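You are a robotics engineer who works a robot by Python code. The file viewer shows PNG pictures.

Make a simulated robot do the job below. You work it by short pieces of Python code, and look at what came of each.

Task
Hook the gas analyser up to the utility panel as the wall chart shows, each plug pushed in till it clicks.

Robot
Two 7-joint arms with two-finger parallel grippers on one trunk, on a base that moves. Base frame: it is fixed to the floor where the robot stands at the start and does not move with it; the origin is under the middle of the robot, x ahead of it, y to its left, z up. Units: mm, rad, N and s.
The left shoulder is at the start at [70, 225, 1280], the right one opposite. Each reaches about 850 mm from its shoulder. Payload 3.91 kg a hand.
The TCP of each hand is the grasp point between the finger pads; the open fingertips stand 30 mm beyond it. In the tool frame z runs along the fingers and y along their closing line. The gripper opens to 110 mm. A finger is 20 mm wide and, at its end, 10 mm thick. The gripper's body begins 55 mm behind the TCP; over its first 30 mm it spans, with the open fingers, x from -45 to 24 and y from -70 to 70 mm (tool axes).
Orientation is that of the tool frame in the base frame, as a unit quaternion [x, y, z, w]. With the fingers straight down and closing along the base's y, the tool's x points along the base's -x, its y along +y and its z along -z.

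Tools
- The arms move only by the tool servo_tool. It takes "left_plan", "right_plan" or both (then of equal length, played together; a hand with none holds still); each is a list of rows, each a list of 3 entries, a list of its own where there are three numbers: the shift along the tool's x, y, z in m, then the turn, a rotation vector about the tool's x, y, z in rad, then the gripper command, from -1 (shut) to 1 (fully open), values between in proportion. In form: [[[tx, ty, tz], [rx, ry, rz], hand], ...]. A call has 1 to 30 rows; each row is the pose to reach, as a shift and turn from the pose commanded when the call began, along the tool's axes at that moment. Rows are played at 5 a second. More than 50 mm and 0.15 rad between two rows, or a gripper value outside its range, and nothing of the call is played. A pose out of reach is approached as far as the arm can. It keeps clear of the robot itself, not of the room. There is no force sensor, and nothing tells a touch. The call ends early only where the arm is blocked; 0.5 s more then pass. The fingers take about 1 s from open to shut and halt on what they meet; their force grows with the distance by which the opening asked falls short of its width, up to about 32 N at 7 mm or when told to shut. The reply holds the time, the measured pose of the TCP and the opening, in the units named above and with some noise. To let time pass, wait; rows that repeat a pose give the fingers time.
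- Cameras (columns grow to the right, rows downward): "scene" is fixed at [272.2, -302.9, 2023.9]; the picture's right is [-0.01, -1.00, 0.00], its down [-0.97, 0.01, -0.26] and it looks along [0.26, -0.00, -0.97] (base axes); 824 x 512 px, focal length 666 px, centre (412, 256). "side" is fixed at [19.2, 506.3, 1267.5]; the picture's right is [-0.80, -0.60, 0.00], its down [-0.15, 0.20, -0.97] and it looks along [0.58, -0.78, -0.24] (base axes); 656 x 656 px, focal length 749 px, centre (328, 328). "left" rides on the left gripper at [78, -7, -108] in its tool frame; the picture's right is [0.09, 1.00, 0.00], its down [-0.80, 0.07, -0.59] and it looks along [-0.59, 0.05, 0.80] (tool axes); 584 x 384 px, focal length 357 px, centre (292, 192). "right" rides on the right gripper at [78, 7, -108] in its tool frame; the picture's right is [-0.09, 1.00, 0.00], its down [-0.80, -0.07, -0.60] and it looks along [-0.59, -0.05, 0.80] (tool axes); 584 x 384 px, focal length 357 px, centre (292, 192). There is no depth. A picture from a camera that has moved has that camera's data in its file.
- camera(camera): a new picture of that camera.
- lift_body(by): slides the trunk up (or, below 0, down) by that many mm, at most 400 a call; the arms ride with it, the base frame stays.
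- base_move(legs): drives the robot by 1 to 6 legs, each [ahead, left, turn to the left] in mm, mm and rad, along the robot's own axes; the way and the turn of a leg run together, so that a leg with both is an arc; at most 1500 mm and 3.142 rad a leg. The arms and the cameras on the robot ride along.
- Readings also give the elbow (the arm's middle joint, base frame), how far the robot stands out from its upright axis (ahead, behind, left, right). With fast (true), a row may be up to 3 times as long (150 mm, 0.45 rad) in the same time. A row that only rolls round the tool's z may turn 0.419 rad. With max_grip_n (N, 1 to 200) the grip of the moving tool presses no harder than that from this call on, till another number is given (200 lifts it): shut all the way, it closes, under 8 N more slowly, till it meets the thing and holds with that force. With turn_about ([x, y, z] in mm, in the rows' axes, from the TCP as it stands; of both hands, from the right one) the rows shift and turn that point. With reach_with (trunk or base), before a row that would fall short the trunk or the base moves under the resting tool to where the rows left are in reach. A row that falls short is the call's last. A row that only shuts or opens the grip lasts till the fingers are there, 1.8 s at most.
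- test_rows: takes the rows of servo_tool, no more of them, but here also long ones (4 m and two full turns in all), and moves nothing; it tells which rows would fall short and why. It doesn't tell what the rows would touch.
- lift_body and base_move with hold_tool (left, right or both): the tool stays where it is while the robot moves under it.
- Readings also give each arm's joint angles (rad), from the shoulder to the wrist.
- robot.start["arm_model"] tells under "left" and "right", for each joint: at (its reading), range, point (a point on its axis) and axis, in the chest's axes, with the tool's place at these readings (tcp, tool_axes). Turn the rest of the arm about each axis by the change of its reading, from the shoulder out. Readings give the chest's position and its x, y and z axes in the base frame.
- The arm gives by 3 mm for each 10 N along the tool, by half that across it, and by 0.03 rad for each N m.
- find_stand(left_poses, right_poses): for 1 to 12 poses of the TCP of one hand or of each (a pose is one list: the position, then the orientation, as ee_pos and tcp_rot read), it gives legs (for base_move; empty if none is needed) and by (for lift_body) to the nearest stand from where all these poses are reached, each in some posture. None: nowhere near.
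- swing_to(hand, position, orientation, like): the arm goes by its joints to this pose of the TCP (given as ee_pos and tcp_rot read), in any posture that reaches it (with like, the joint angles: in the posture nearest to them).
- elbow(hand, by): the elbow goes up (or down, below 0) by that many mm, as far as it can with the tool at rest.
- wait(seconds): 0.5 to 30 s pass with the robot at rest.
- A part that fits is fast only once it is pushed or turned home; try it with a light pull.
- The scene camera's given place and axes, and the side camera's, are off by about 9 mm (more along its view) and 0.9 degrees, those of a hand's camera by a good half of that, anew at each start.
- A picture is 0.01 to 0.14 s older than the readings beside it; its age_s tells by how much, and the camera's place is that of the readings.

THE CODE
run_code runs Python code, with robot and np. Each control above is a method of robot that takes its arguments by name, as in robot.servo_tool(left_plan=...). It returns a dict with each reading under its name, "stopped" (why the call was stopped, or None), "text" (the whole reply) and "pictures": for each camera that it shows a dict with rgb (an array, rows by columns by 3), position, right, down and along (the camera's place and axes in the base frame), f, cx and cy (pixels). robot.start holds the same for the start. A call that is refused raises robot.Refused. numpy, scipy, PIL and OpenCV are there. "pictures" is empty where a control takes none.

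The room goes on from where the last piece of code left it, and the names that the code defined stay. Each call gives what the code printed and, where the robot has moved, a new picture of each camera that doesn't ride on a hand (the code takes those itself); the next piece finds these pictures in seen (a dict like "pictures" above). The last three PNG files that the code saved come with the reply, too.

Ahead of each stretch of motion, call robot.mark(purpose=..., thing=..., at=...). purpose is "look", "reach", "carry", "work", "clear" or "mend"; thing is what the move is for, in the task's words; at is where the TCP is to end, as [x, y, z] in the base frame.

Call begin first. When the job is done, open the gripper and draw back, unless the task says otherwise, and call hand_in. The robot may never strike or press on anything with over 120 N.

Request:
begin()

```text
The code runs in /workdir/runs/start0.
clock: 0.0
left_ee_pos: [512.4, -8.7, 1215.0]
left_tcp_rot: [0.0, 1.0, 0.001, -0.001]
left_grip_width: 110.0
left_joint angles: [2.272, 0.016, -1.984, 1.248, -1.459, 0.784, 2.695]
left_elbow: [305.9, 211.6, 1466.7]
right_ee_pos: [341.2, -454.4, 1209.0]
right_tcp_rot: [0.0, 1.0, 0.001, -0.001]
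right_grip_width: 110.0
right_joint angles: [0.257, 2.271, -0.108, 1.963, -1.464, 0.695, 1.869]
right_elbow: [39.6, -452.4, 1470.5]
trunk travel left (down, up): [-775.0, 165.0]
robot x, y, heading: [-0.7, -2.5, -0.0]
stands out: [563.0, 265.0, 286.0, 534.0]
chest position: [5.3, -2.7, 1281.1]
chest axes: [[1.0, 0.0, -0.0034], [0.0, 1.0, 0.002], [0.0034, -0.002, 1.0]]
at 0 s; pictures: scene, side
```

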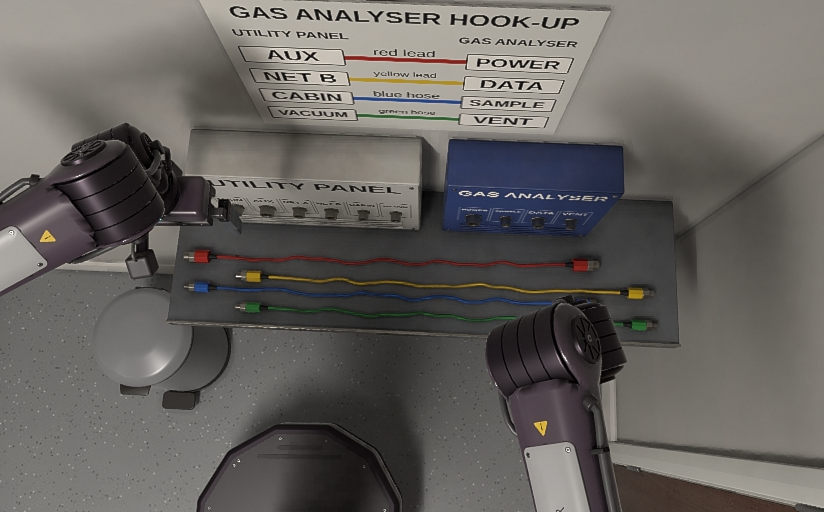

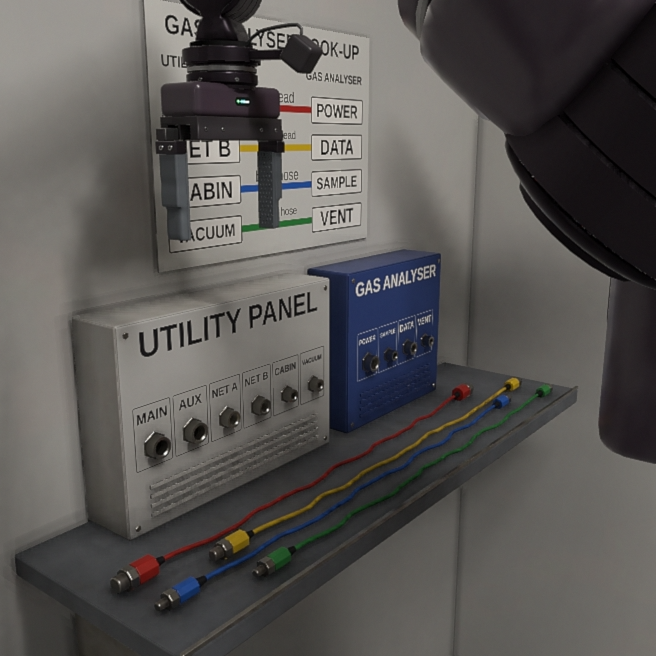

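```python
import numpy as np, cv2
from PIL import Image
print(robot.start.keys())
P=robot.start['pictures']
for k,v in P.items():
    print(k,{a:(b if a!='rgb' else b.shape) for a,b in v.items()})
print(robot.start['arm_model'])
def save(p,name,box=None,s=2):
    im=Image.fromarray(p['rgb'] if isinstance(p,dict) else p)
    if box: im=im.crop(box)
    im=im.resize((int(im.width*s),int(im.height*s)),Image.LANCZOS)
    im.save(name)
L=robot.camera(camera='left');R=robot.camera(camera='right')
print(L['text'])
save(L['pictures']['left'],'l.png');save(R['pictures']['right'],'r.png')
save(P['scene'],'s.png',(150,110,700,360),3)
```

```text
dict_keys(['stopped', 'text', 'clock', 'left_ee_pos', 'left_tcp_rot', 'left_grip_width', 'left_joint angles', 'left_elbow', 'right_ee_pos', 'right_tcp_rot', 'right_grip_width', 'right_joint angles', 'right_elbow', 'trunk travel left (down, up)', 'robot x, y, heading', 'stands out', 'chest position', 'chest axes', 'pictures', 'arm_model'])
scene {'position': array([ 272.2, -302.9, 2023.9]), 'right': array([-0.007, -1.   ,  0.   ]), 'down': array([-0.9663,  0.0068, -0.2572]), 'along': array([ 0.2572, -0.0018, -0.9664]), 'f': 666.0, 'cx': 412.0, 'cy': 256.0, 'age_s': 0.061, 'rgb': (512, 824, 3)}
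right {'position': array([ 261.9, -447.9, 1319.9]), 'right': array([0.0885, 0.9961, 0.0019]), 'down': array([ 0.8018, -0.0723,  0.5932]), 'along': array([ 0.591, -0.051, -0.805]), 'f': 357.4, 'cx': 292.0, 'cy': 192.0, 'age_s': 0.037, 'rgb': (384, 584, 3)}
left {'position': array([ 434. ,  -14.1, 1324.3]), 'right': array([-8.840e-02,  9.961e-01, -2.000e-04]), 'down': array([0.8026, 0.0714, 0.5923]), 'along': array([ 0.59  ,  0.0522, -0.8058]), 'f': 357.4, 'cx': 292.0, 'cy': 192.0, 'age_s': 0.028, 'rgb': (384, 584, 3)}
side {'position': array([  19.2,  506.3, 1267.5]), 'right': array([-0.8011, -0.5985,  0.    ]), 'down': array([-0.1463,  0.1959, -0.9697]), 'along': array([ 0.5803, -0.7768, -0.2445]), 'f': 748.7, 'cx': 328.0, 'cy': 328.0, 'age_s': 0.071, 'rgb': (656, 656, 3)}
{'left': {'at': [2.27329, 0.01623, -1.98461, 1.24774, -1.45997, 0.78383, 2.69496], 'range': [[-1.15192, 2.96706], [-0.40143, 2.56563], [-2.56563, 2.56563], [0.03491, 2.51327], [-1.46608, 1.46608], [-2.00713, 2.00713], [-3.00197, 3.00197]], 'point': [[65.7, 157.6, 0.1], [65.7, 227.6, 0.0], [134.2, 229.2, 58.3], [299.4, 214.5, 188.6], [454.5, -25.3, 181.9], [502.5, -2.6, 129.0], [502.8, -2.8, 74.0]], 'axis': [[0.0, -1.0, 0.002], [-0.6487, 0.0015, 0.7611], [-0.761, -0.0175, -0.6486], [0.589, 0.4006, -0.7019], [-0.6352, -0.3075, -0.7085], [-0.4314, 0.9022, -0.0048], [-0.0052, 0.0028, 1.0]], 'slides': [False, False, False, False, False, False, False], 'tcp': [503.5, -3.2, -61.0], 'tool_axes': [[-1.0, 0.0005, -0.0052], [0.0006, 1.0, -0.0028], [0.0052, -0.0028, -1.0]]}, 'right': {'at': [0.25639, 2.27085, -0.10891, 1.96262, -1.46451, 0.69499, 1.86925], 'range': [[-1.15192, 2.96706], [-0.40143, 2.56563], [-2.56563, 2.56563], [0.03491, 2.51327], [-1.46608, 1.46608], [-2.00713, 2.00713], [-3.00197, 3.00197]], 'point':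 [[65.7, -152.4, 0.7], [65.7, -222.4, 0.9], [50.8, -291.1, 57.1], [35.6, -452.9, 191.6], [316.8, -402.7, 182.7], [331.2, -448.8, 125.3], [331.5, -449.0, 70.3]], 'axis': [[0.0, -1.0, 0.002], [-0.9664, -0.0005, -0.2569], [-0.1655, -0.7635, 0.6242], [-0.0903, 0.642, 0.7613], [0.2221, -0.7322, 0.6438], [0.9558, 0.294, 0.0046], [0.0058, -0.003, -1.0]], 'slides': [False, False, False, False, False, False, False], 'tcp': [332.3, -449.4, -64.7], 'tool_axes': [[-1.0, 0.0, -0.0058], [0.0, 1.0, -0.003], [0.0058, -0.003, -1.0]]}}
taken
at 0 s; pictures: l.png, r.png, s.png
```

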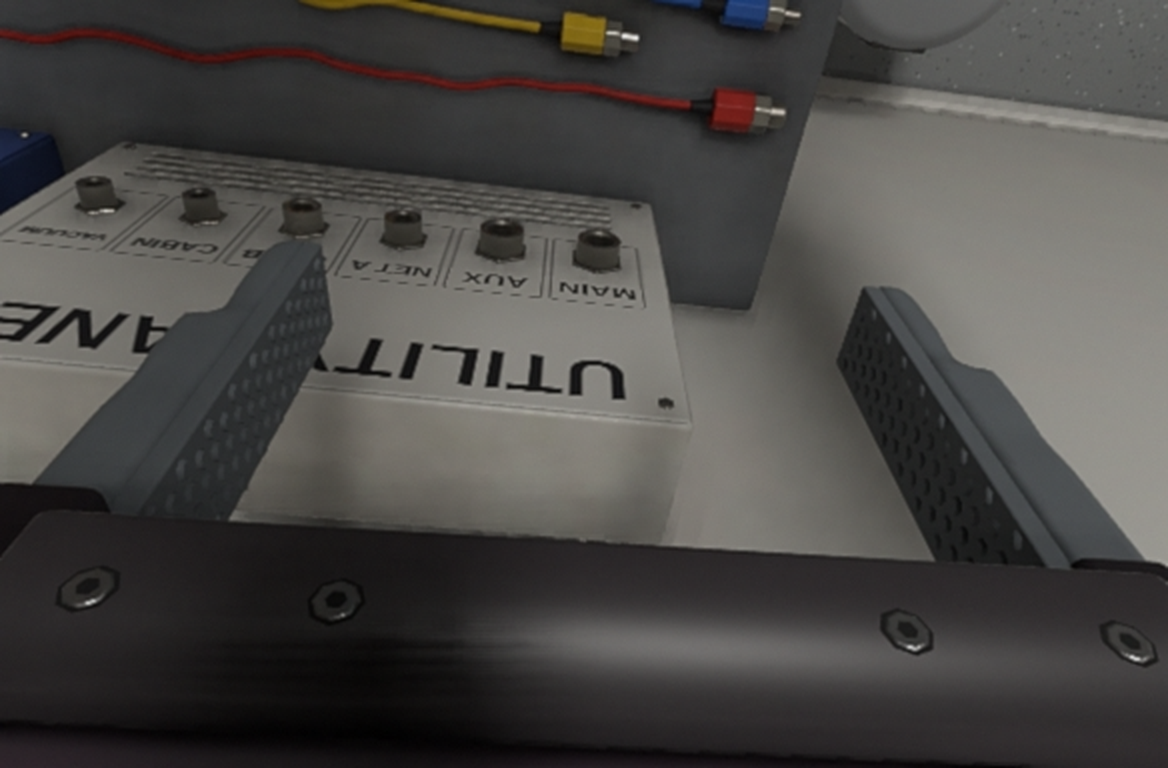

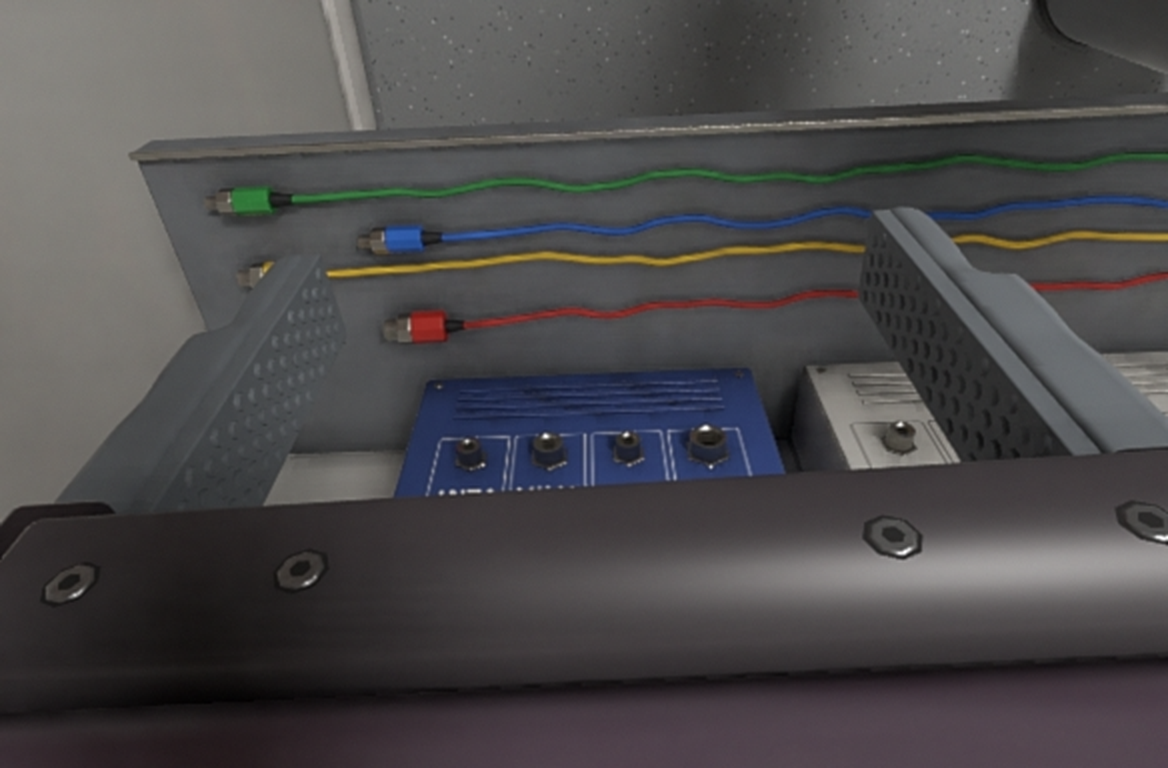

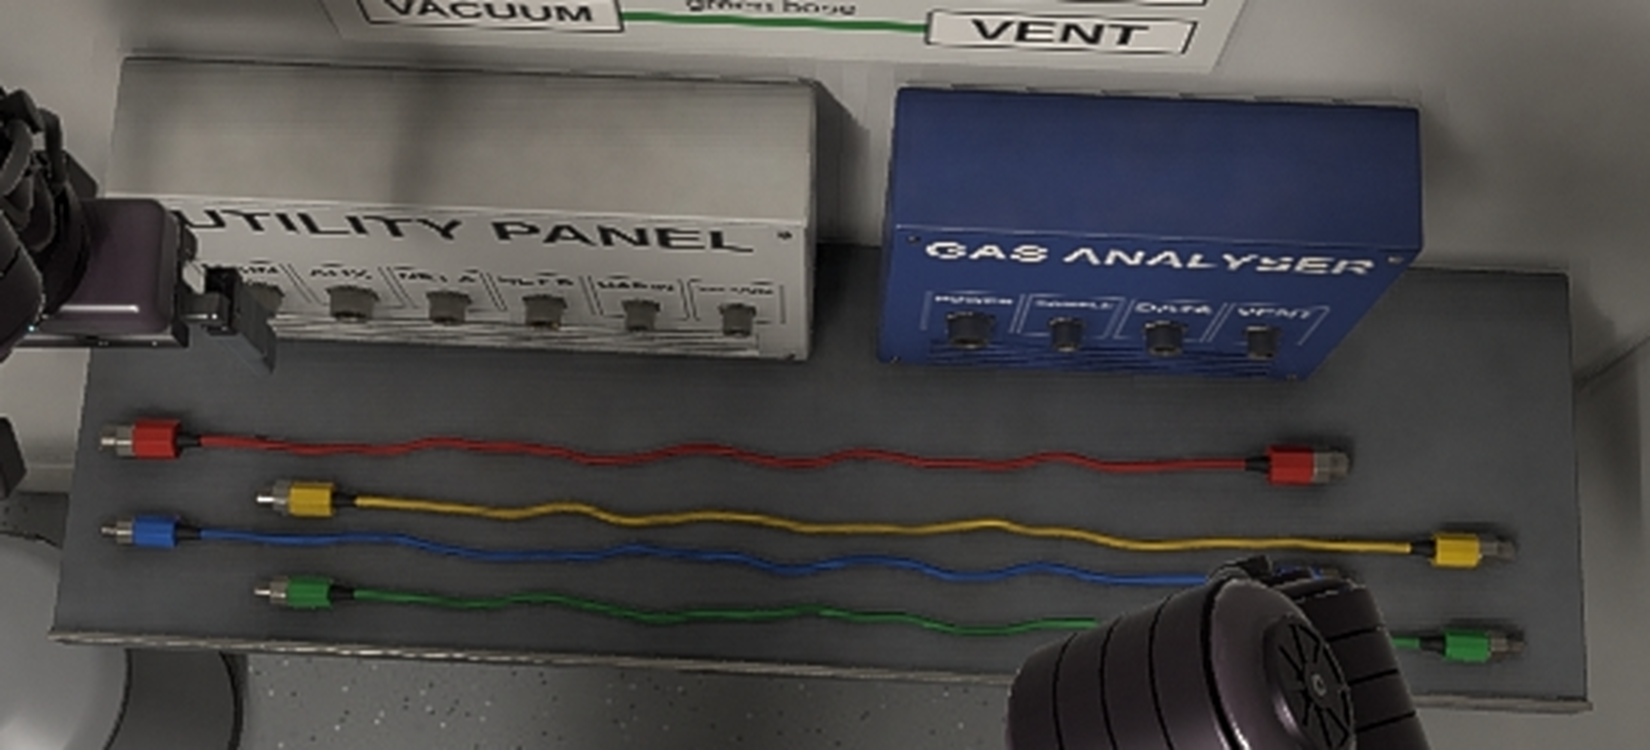

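```python
import pickle
P0=dict(P); P0['left']=L['pictures']['left']; P0['right']=R['pictures']['right']
pickle.dump(P0,open('P0.pkl','wb'))
def zoom(p,name,box,s=6,step=10,gain=1.0,pts=None):
    rgb=p['rgb'] if isinstance(p,dict) else p
    x0,y0,x1,y1=[int(b) for b in box]
    c=rgb[max(y0,0):y1,max(x0,0):x1].astype(np.float32)
    x0=max(x0,0);y0=max(y0,0)
    c=np.clip(255*(c*gain/255)**0.8,0,255).astype(np.uint8)
    c=cv2.resize(c,None,fx=s,fy=s,interpolation=cv2.INTER_CUBIC)
    c=np.ascontiguousarray(c)
    # pixel centre convention: pixel i is at coordinate i (index)
    for x in range((x0//step+1)*step,x1,step):
        X=int((x-x0+0.5)*s); cv2.line(c,(X,0),(X,8),(255,255,0),1); cv2.putText(c,str(x),(X-12,20),0,0.38,(255,255,0),1)
    for y in range((y0//step+1)*step,y1,step):
        Y=int((y-y0+0.5)*s); cv2.line(c,(0,Y),(8,Y),(255,255,0),1); cv2.putText(c,str(y),(10,Y+4),0,0.38,(255,255,0),1)
    if pts is not None:
        for q in pts:
            X=int(round((q[0]-x0+0.5)*s));Y=int(round((q[1]-y0+0.5)*s))
            cv2.drawMarker(c,(X,Y),(255,0,255),cv2.MARKER_CROSS,7,1)
    Image.fromarray(c).save(name)
zoom(P0['side'],'a.png',(90,500,320,630),6,gain=1.4)
zoom(P0['side'],'b.png',(110,330,340,500),6,gain=1.2)
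zoom(P0['side'],'c.png',(330,240,590,440),6,gain=1.5)
```

```text
at 0 s; pictures: a.png, b.png, c.png
```

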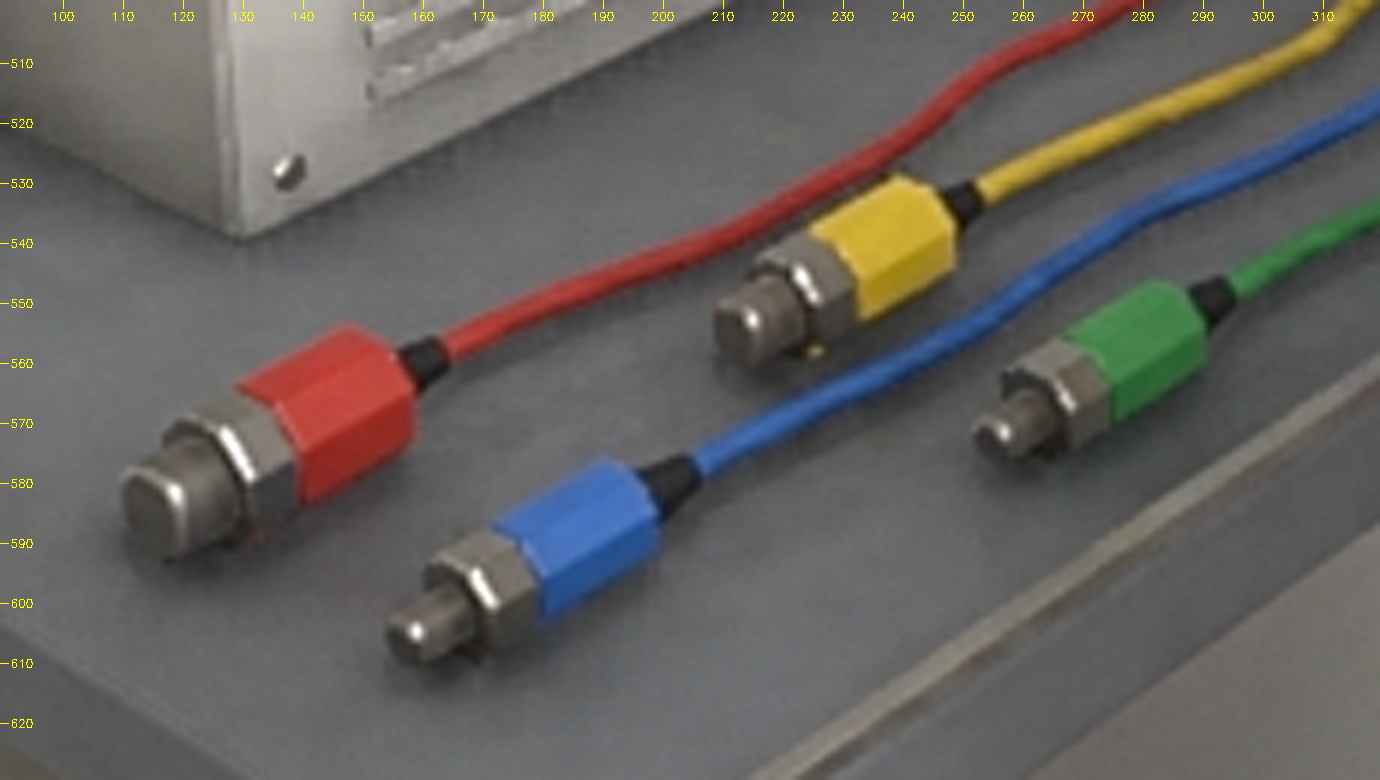

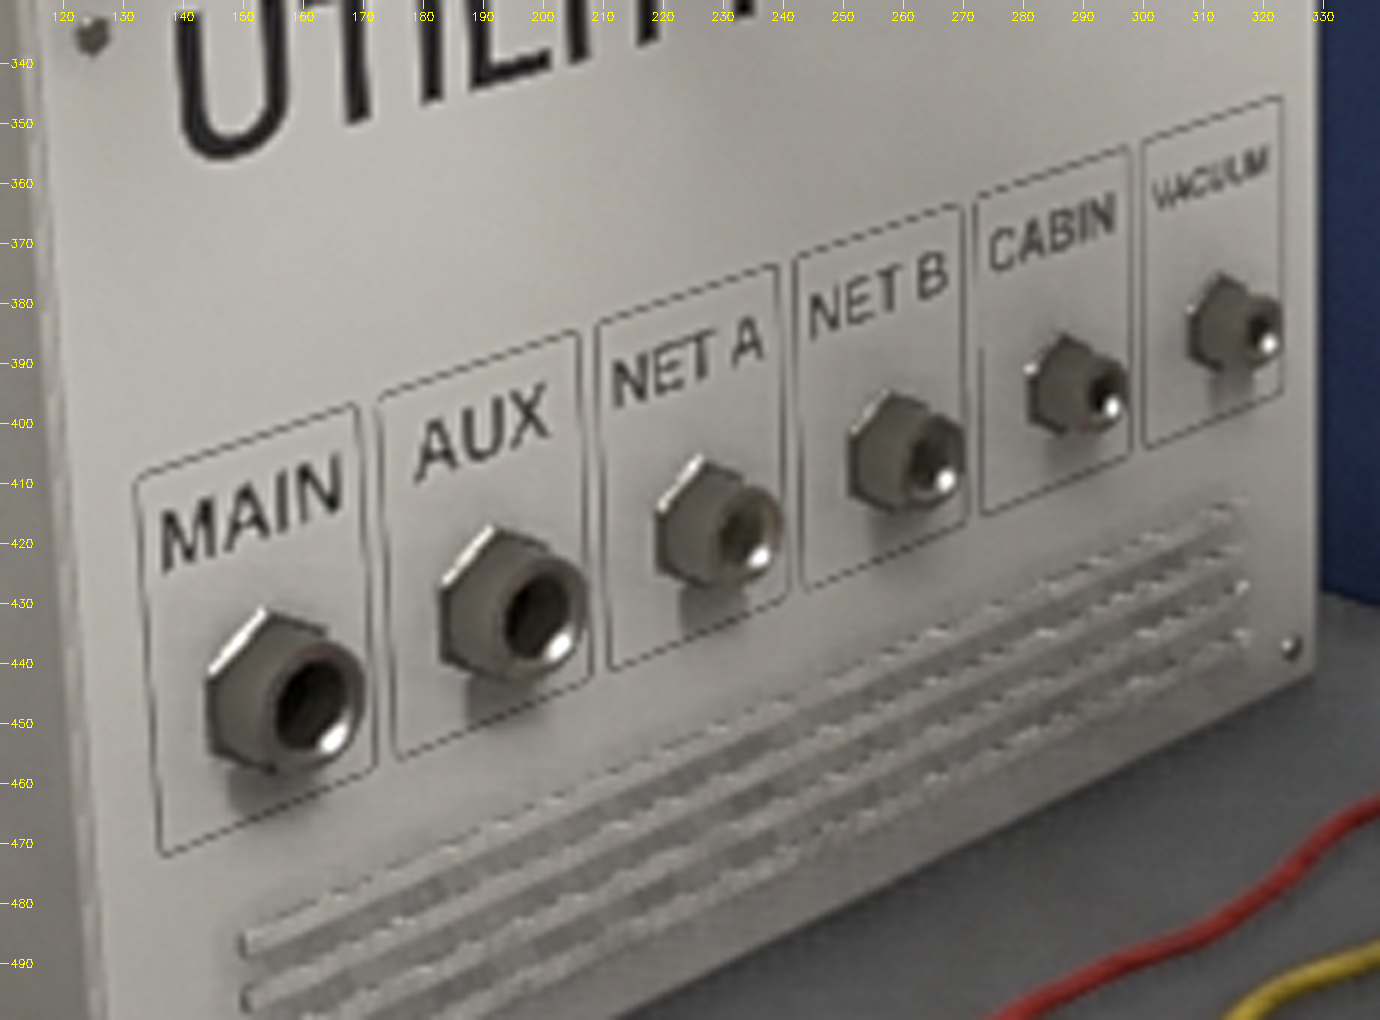

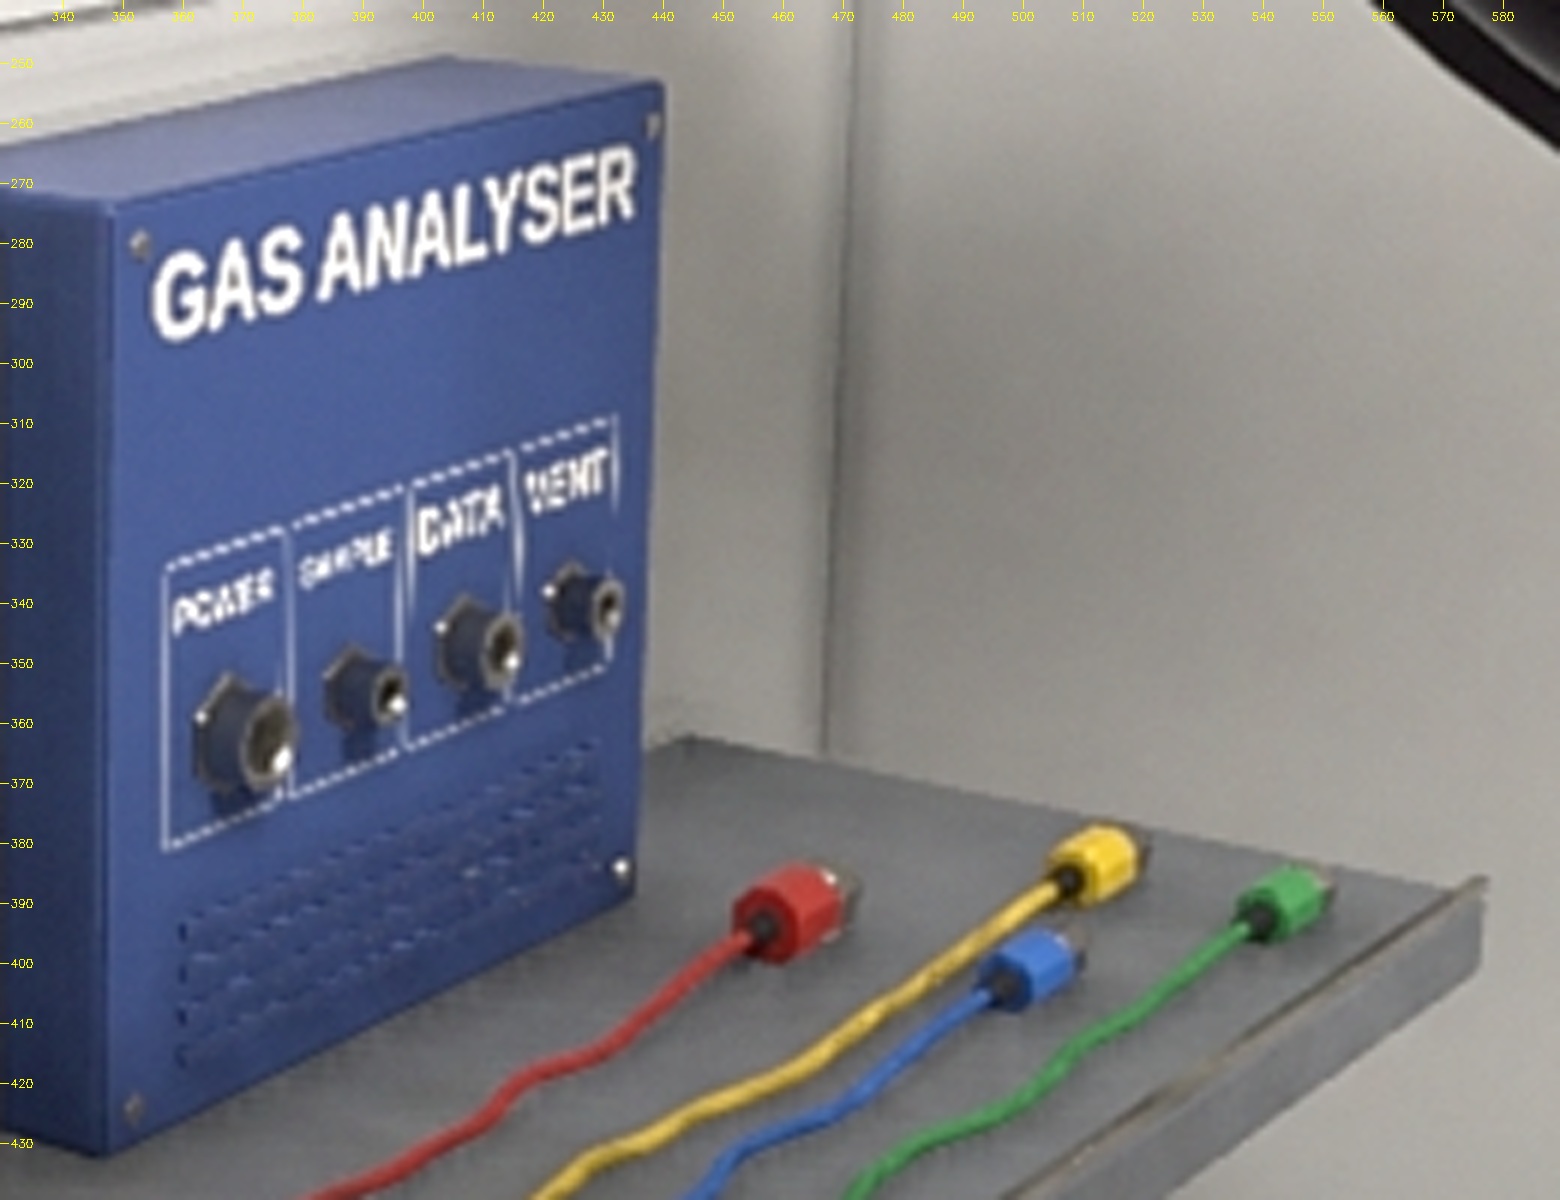

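```python
zoom(P0['scene'],'a.png',(160,115,430,335),6,gain=1.3)
zoom(P0['scene'],'b.png',(430,125,700,355),6,gain=1.5)
zoom(P0['side'],'c.png',(0,240,340,656),4,step=20,gain=1.2)
```

```text
at 0 s; pictures: a.png, b.png, c.png
```

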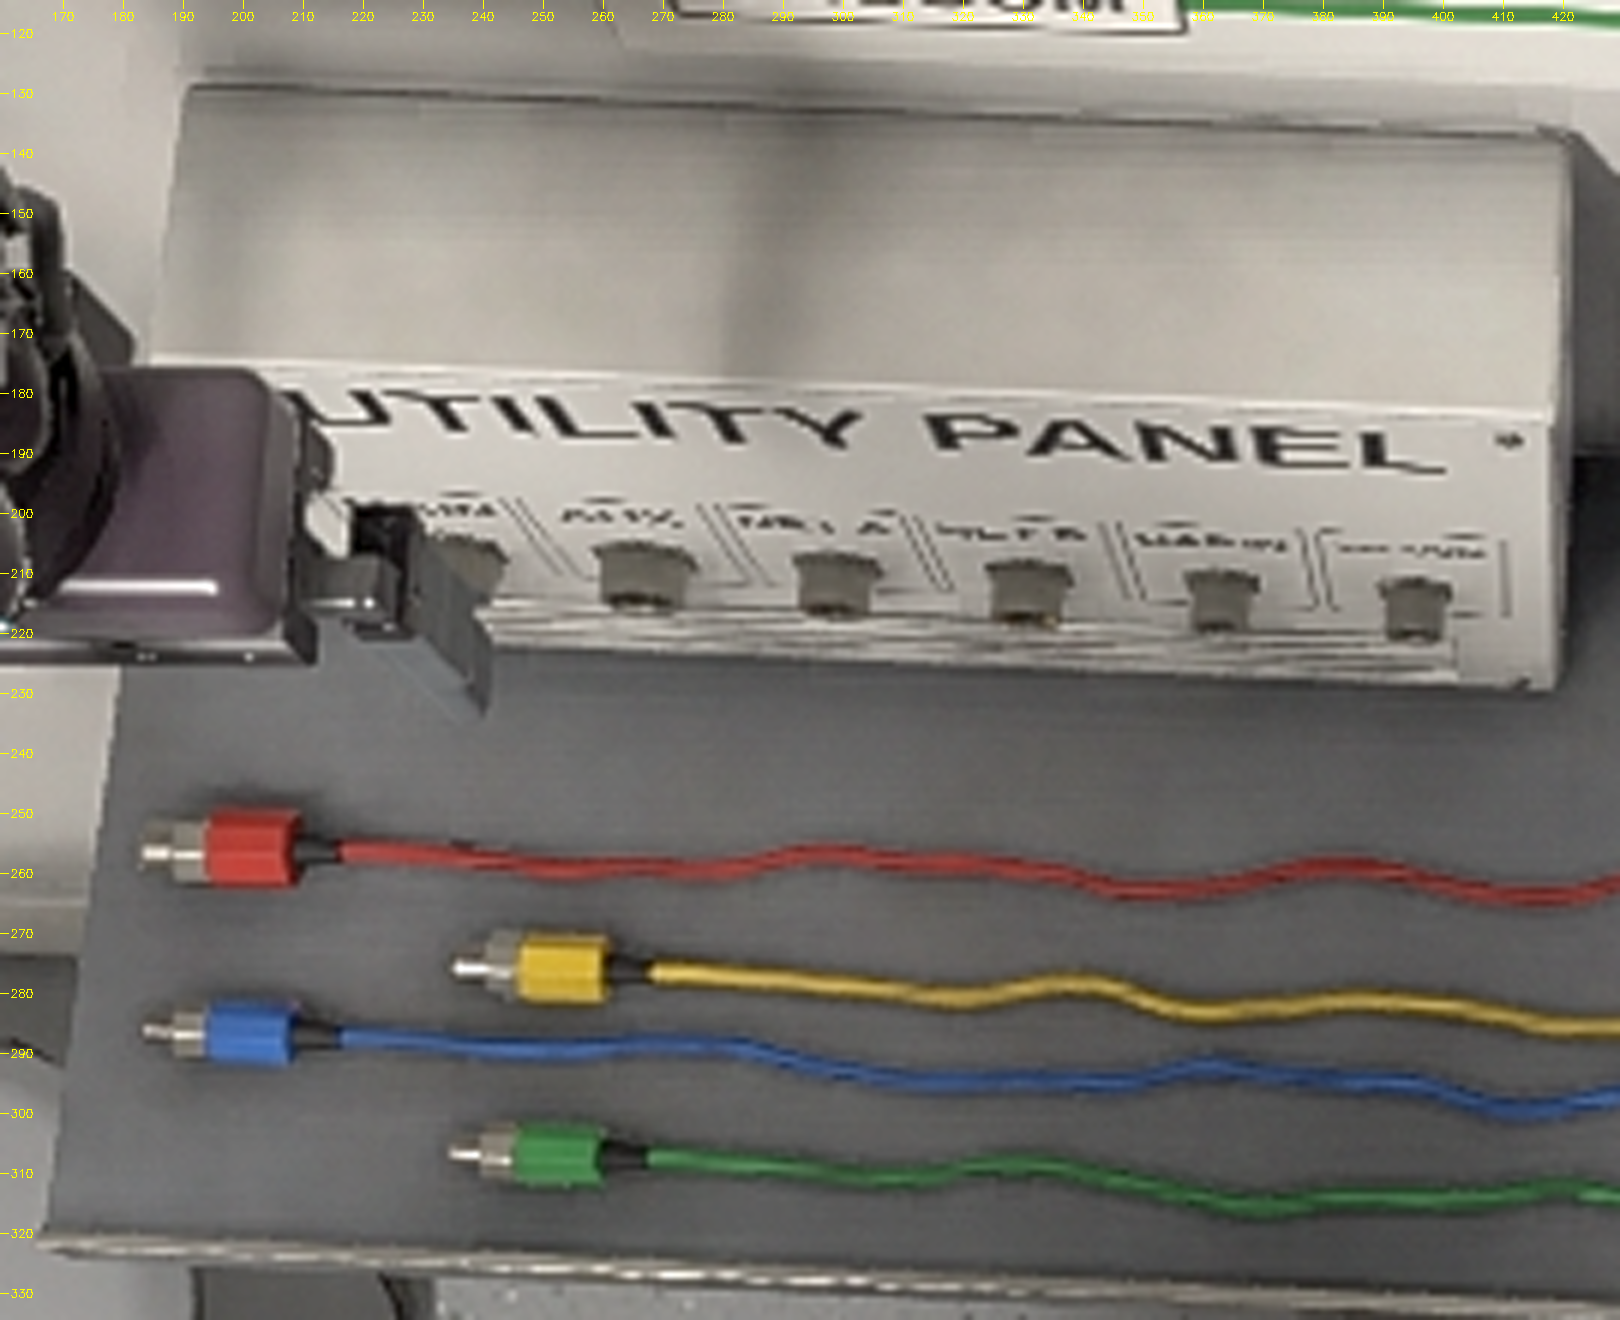

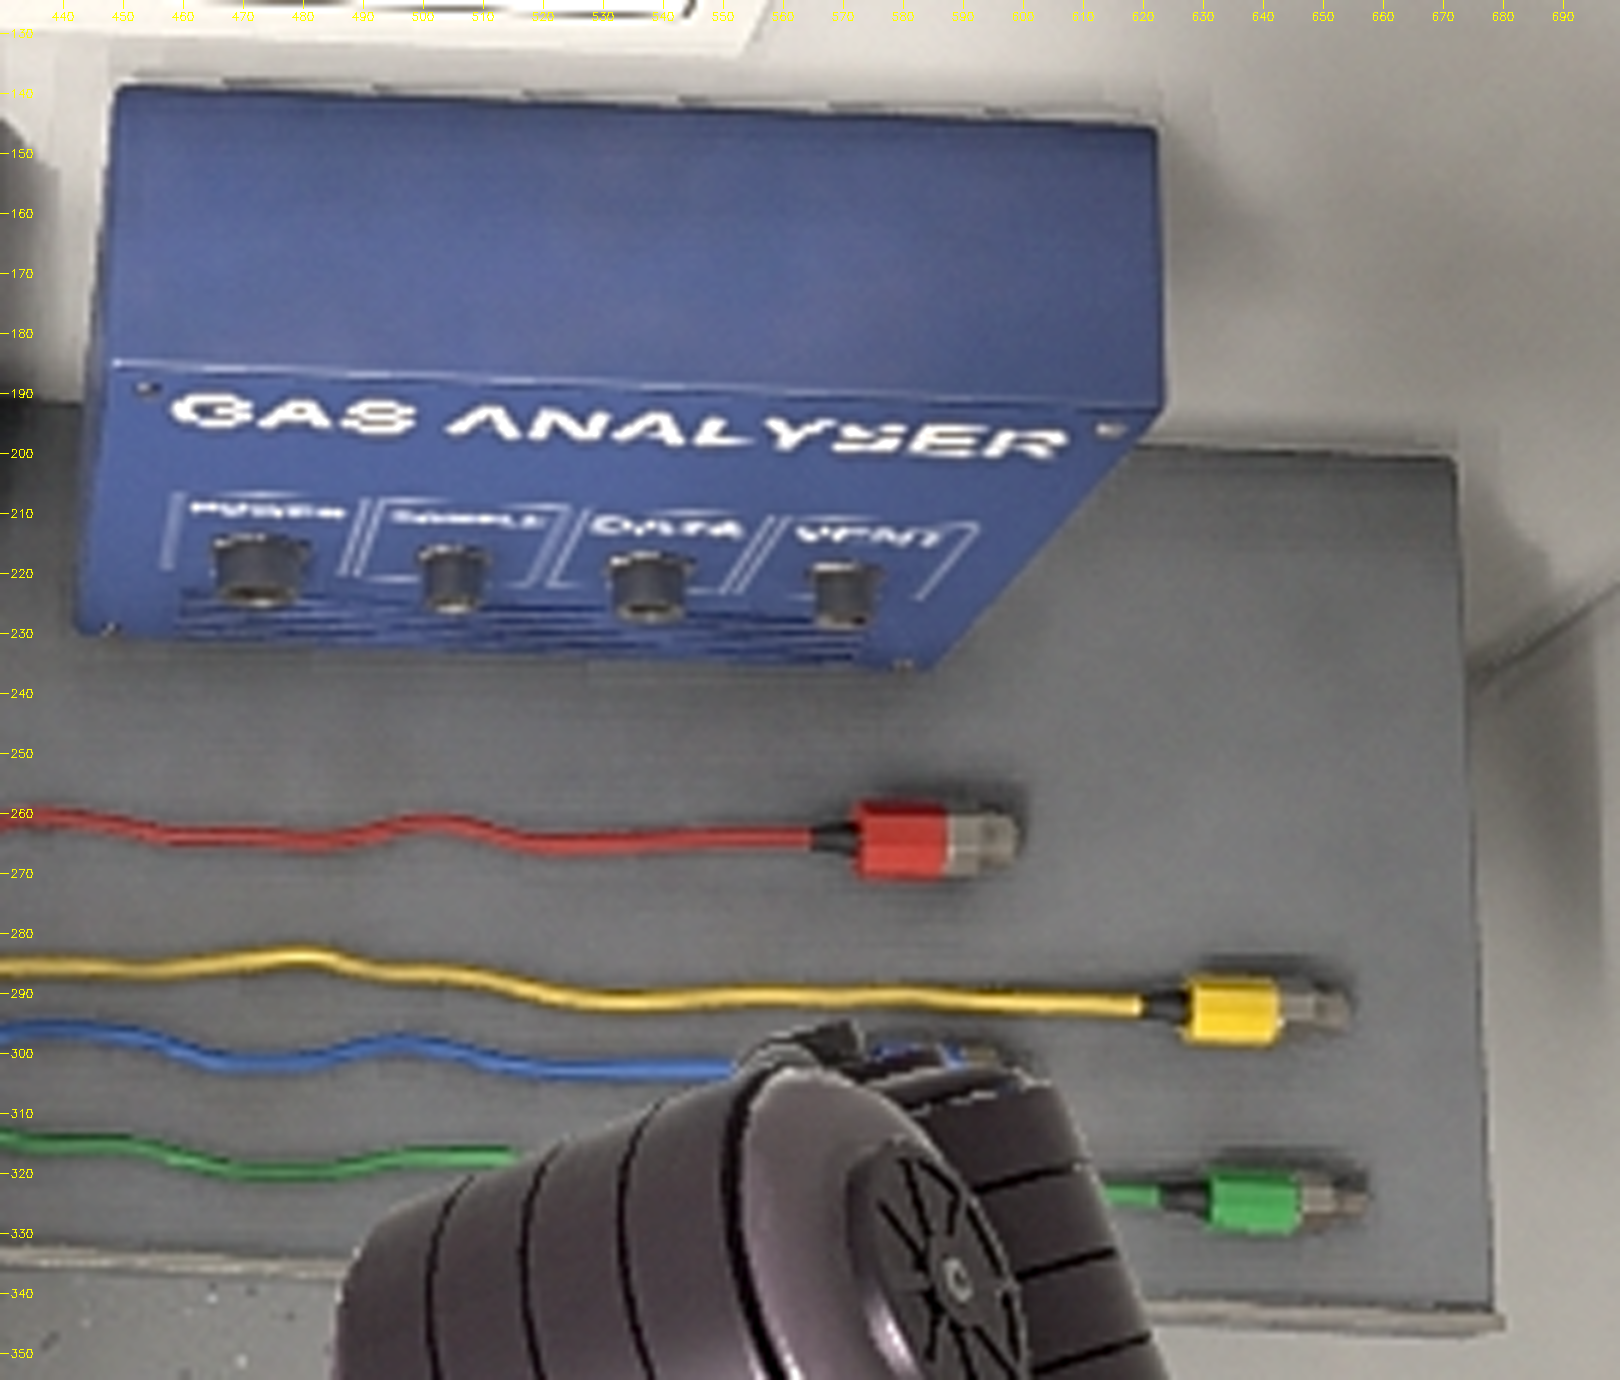

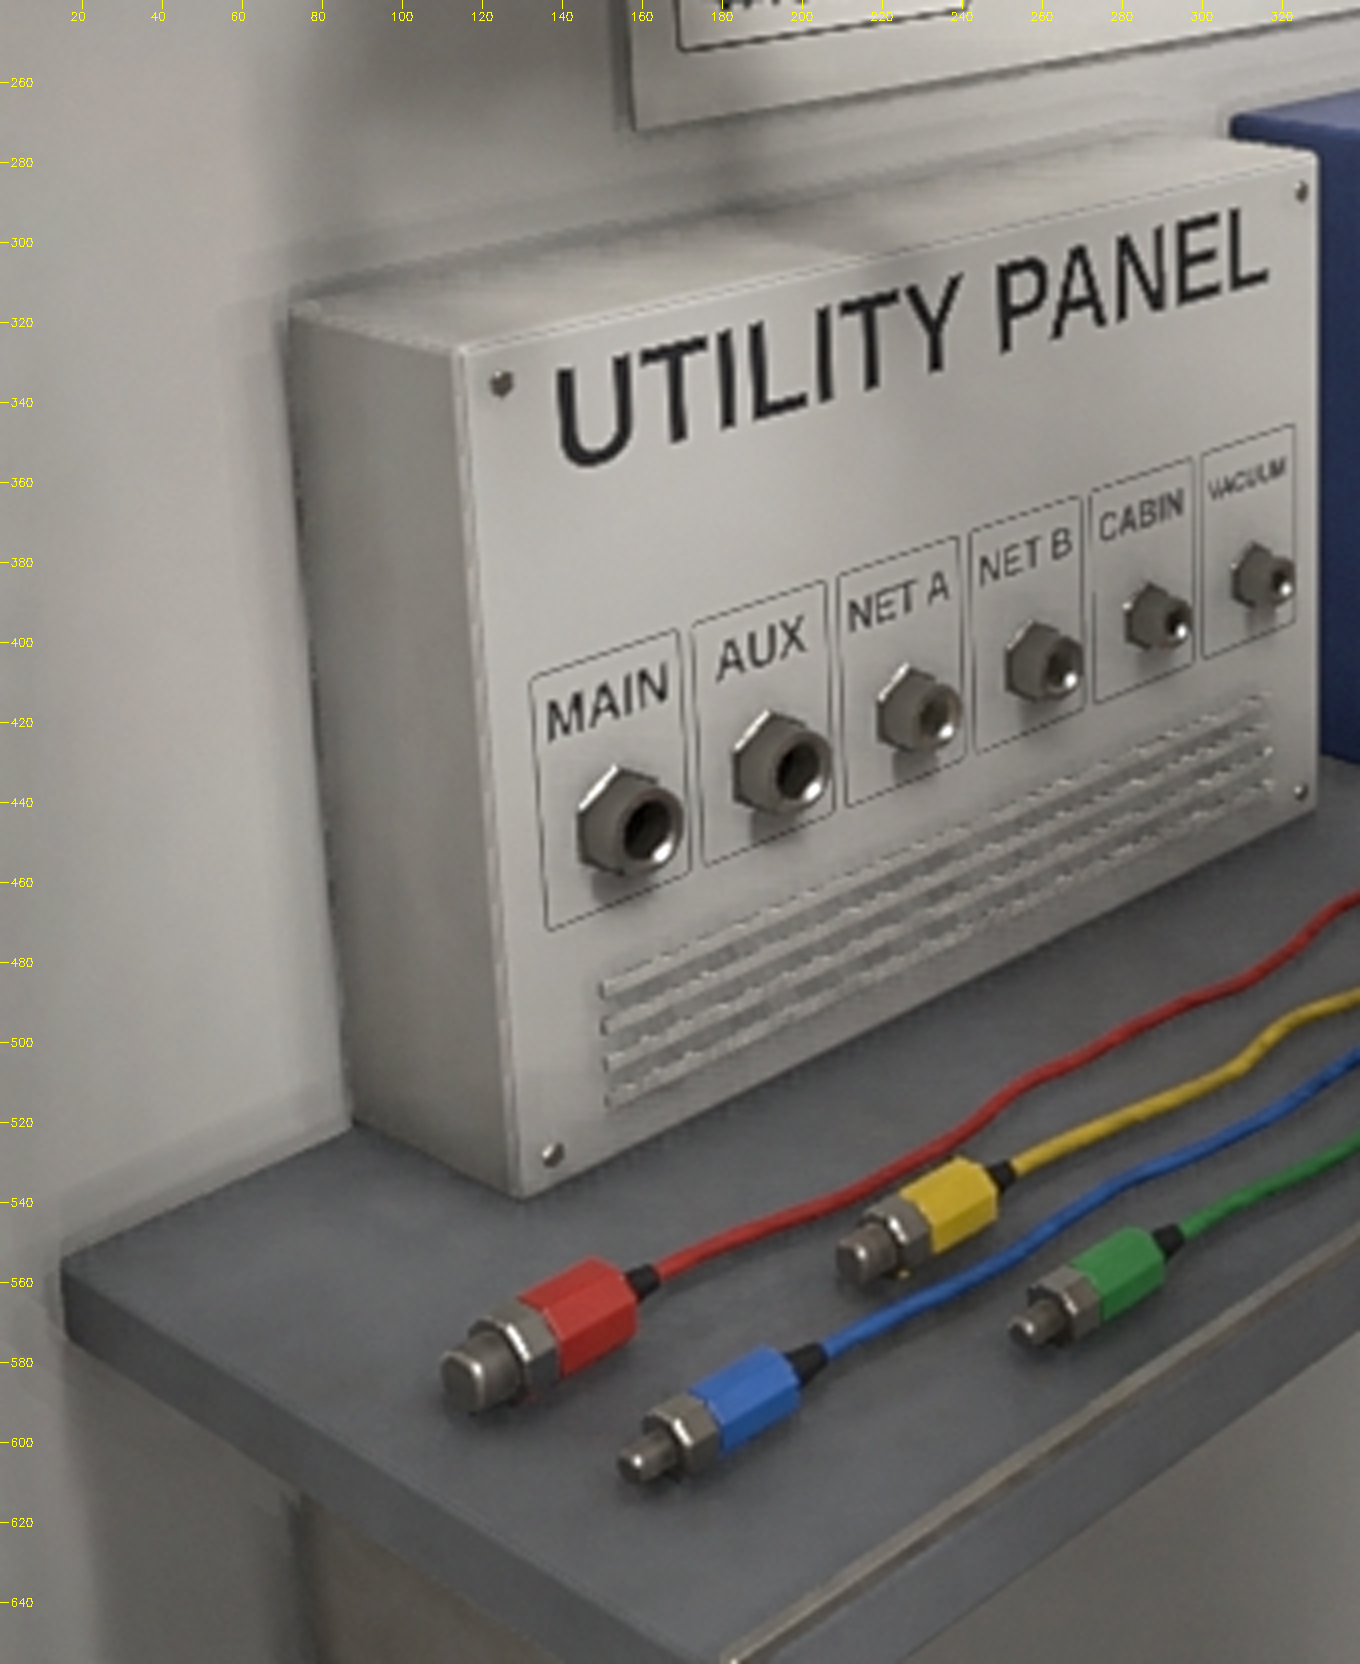

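```python
zoom(P0['left'],'a.png',(0,0,220,150),7,gain=1.4)
zoom(P0['left'],'b.png',(210,0,430,230),6,gain=1.4)
zoom(P0['right'],'c.png',(55,60,470,255),4,gain=1.4)
```

```text
at 0 s; pictures: a.png, b.png, c.png
```

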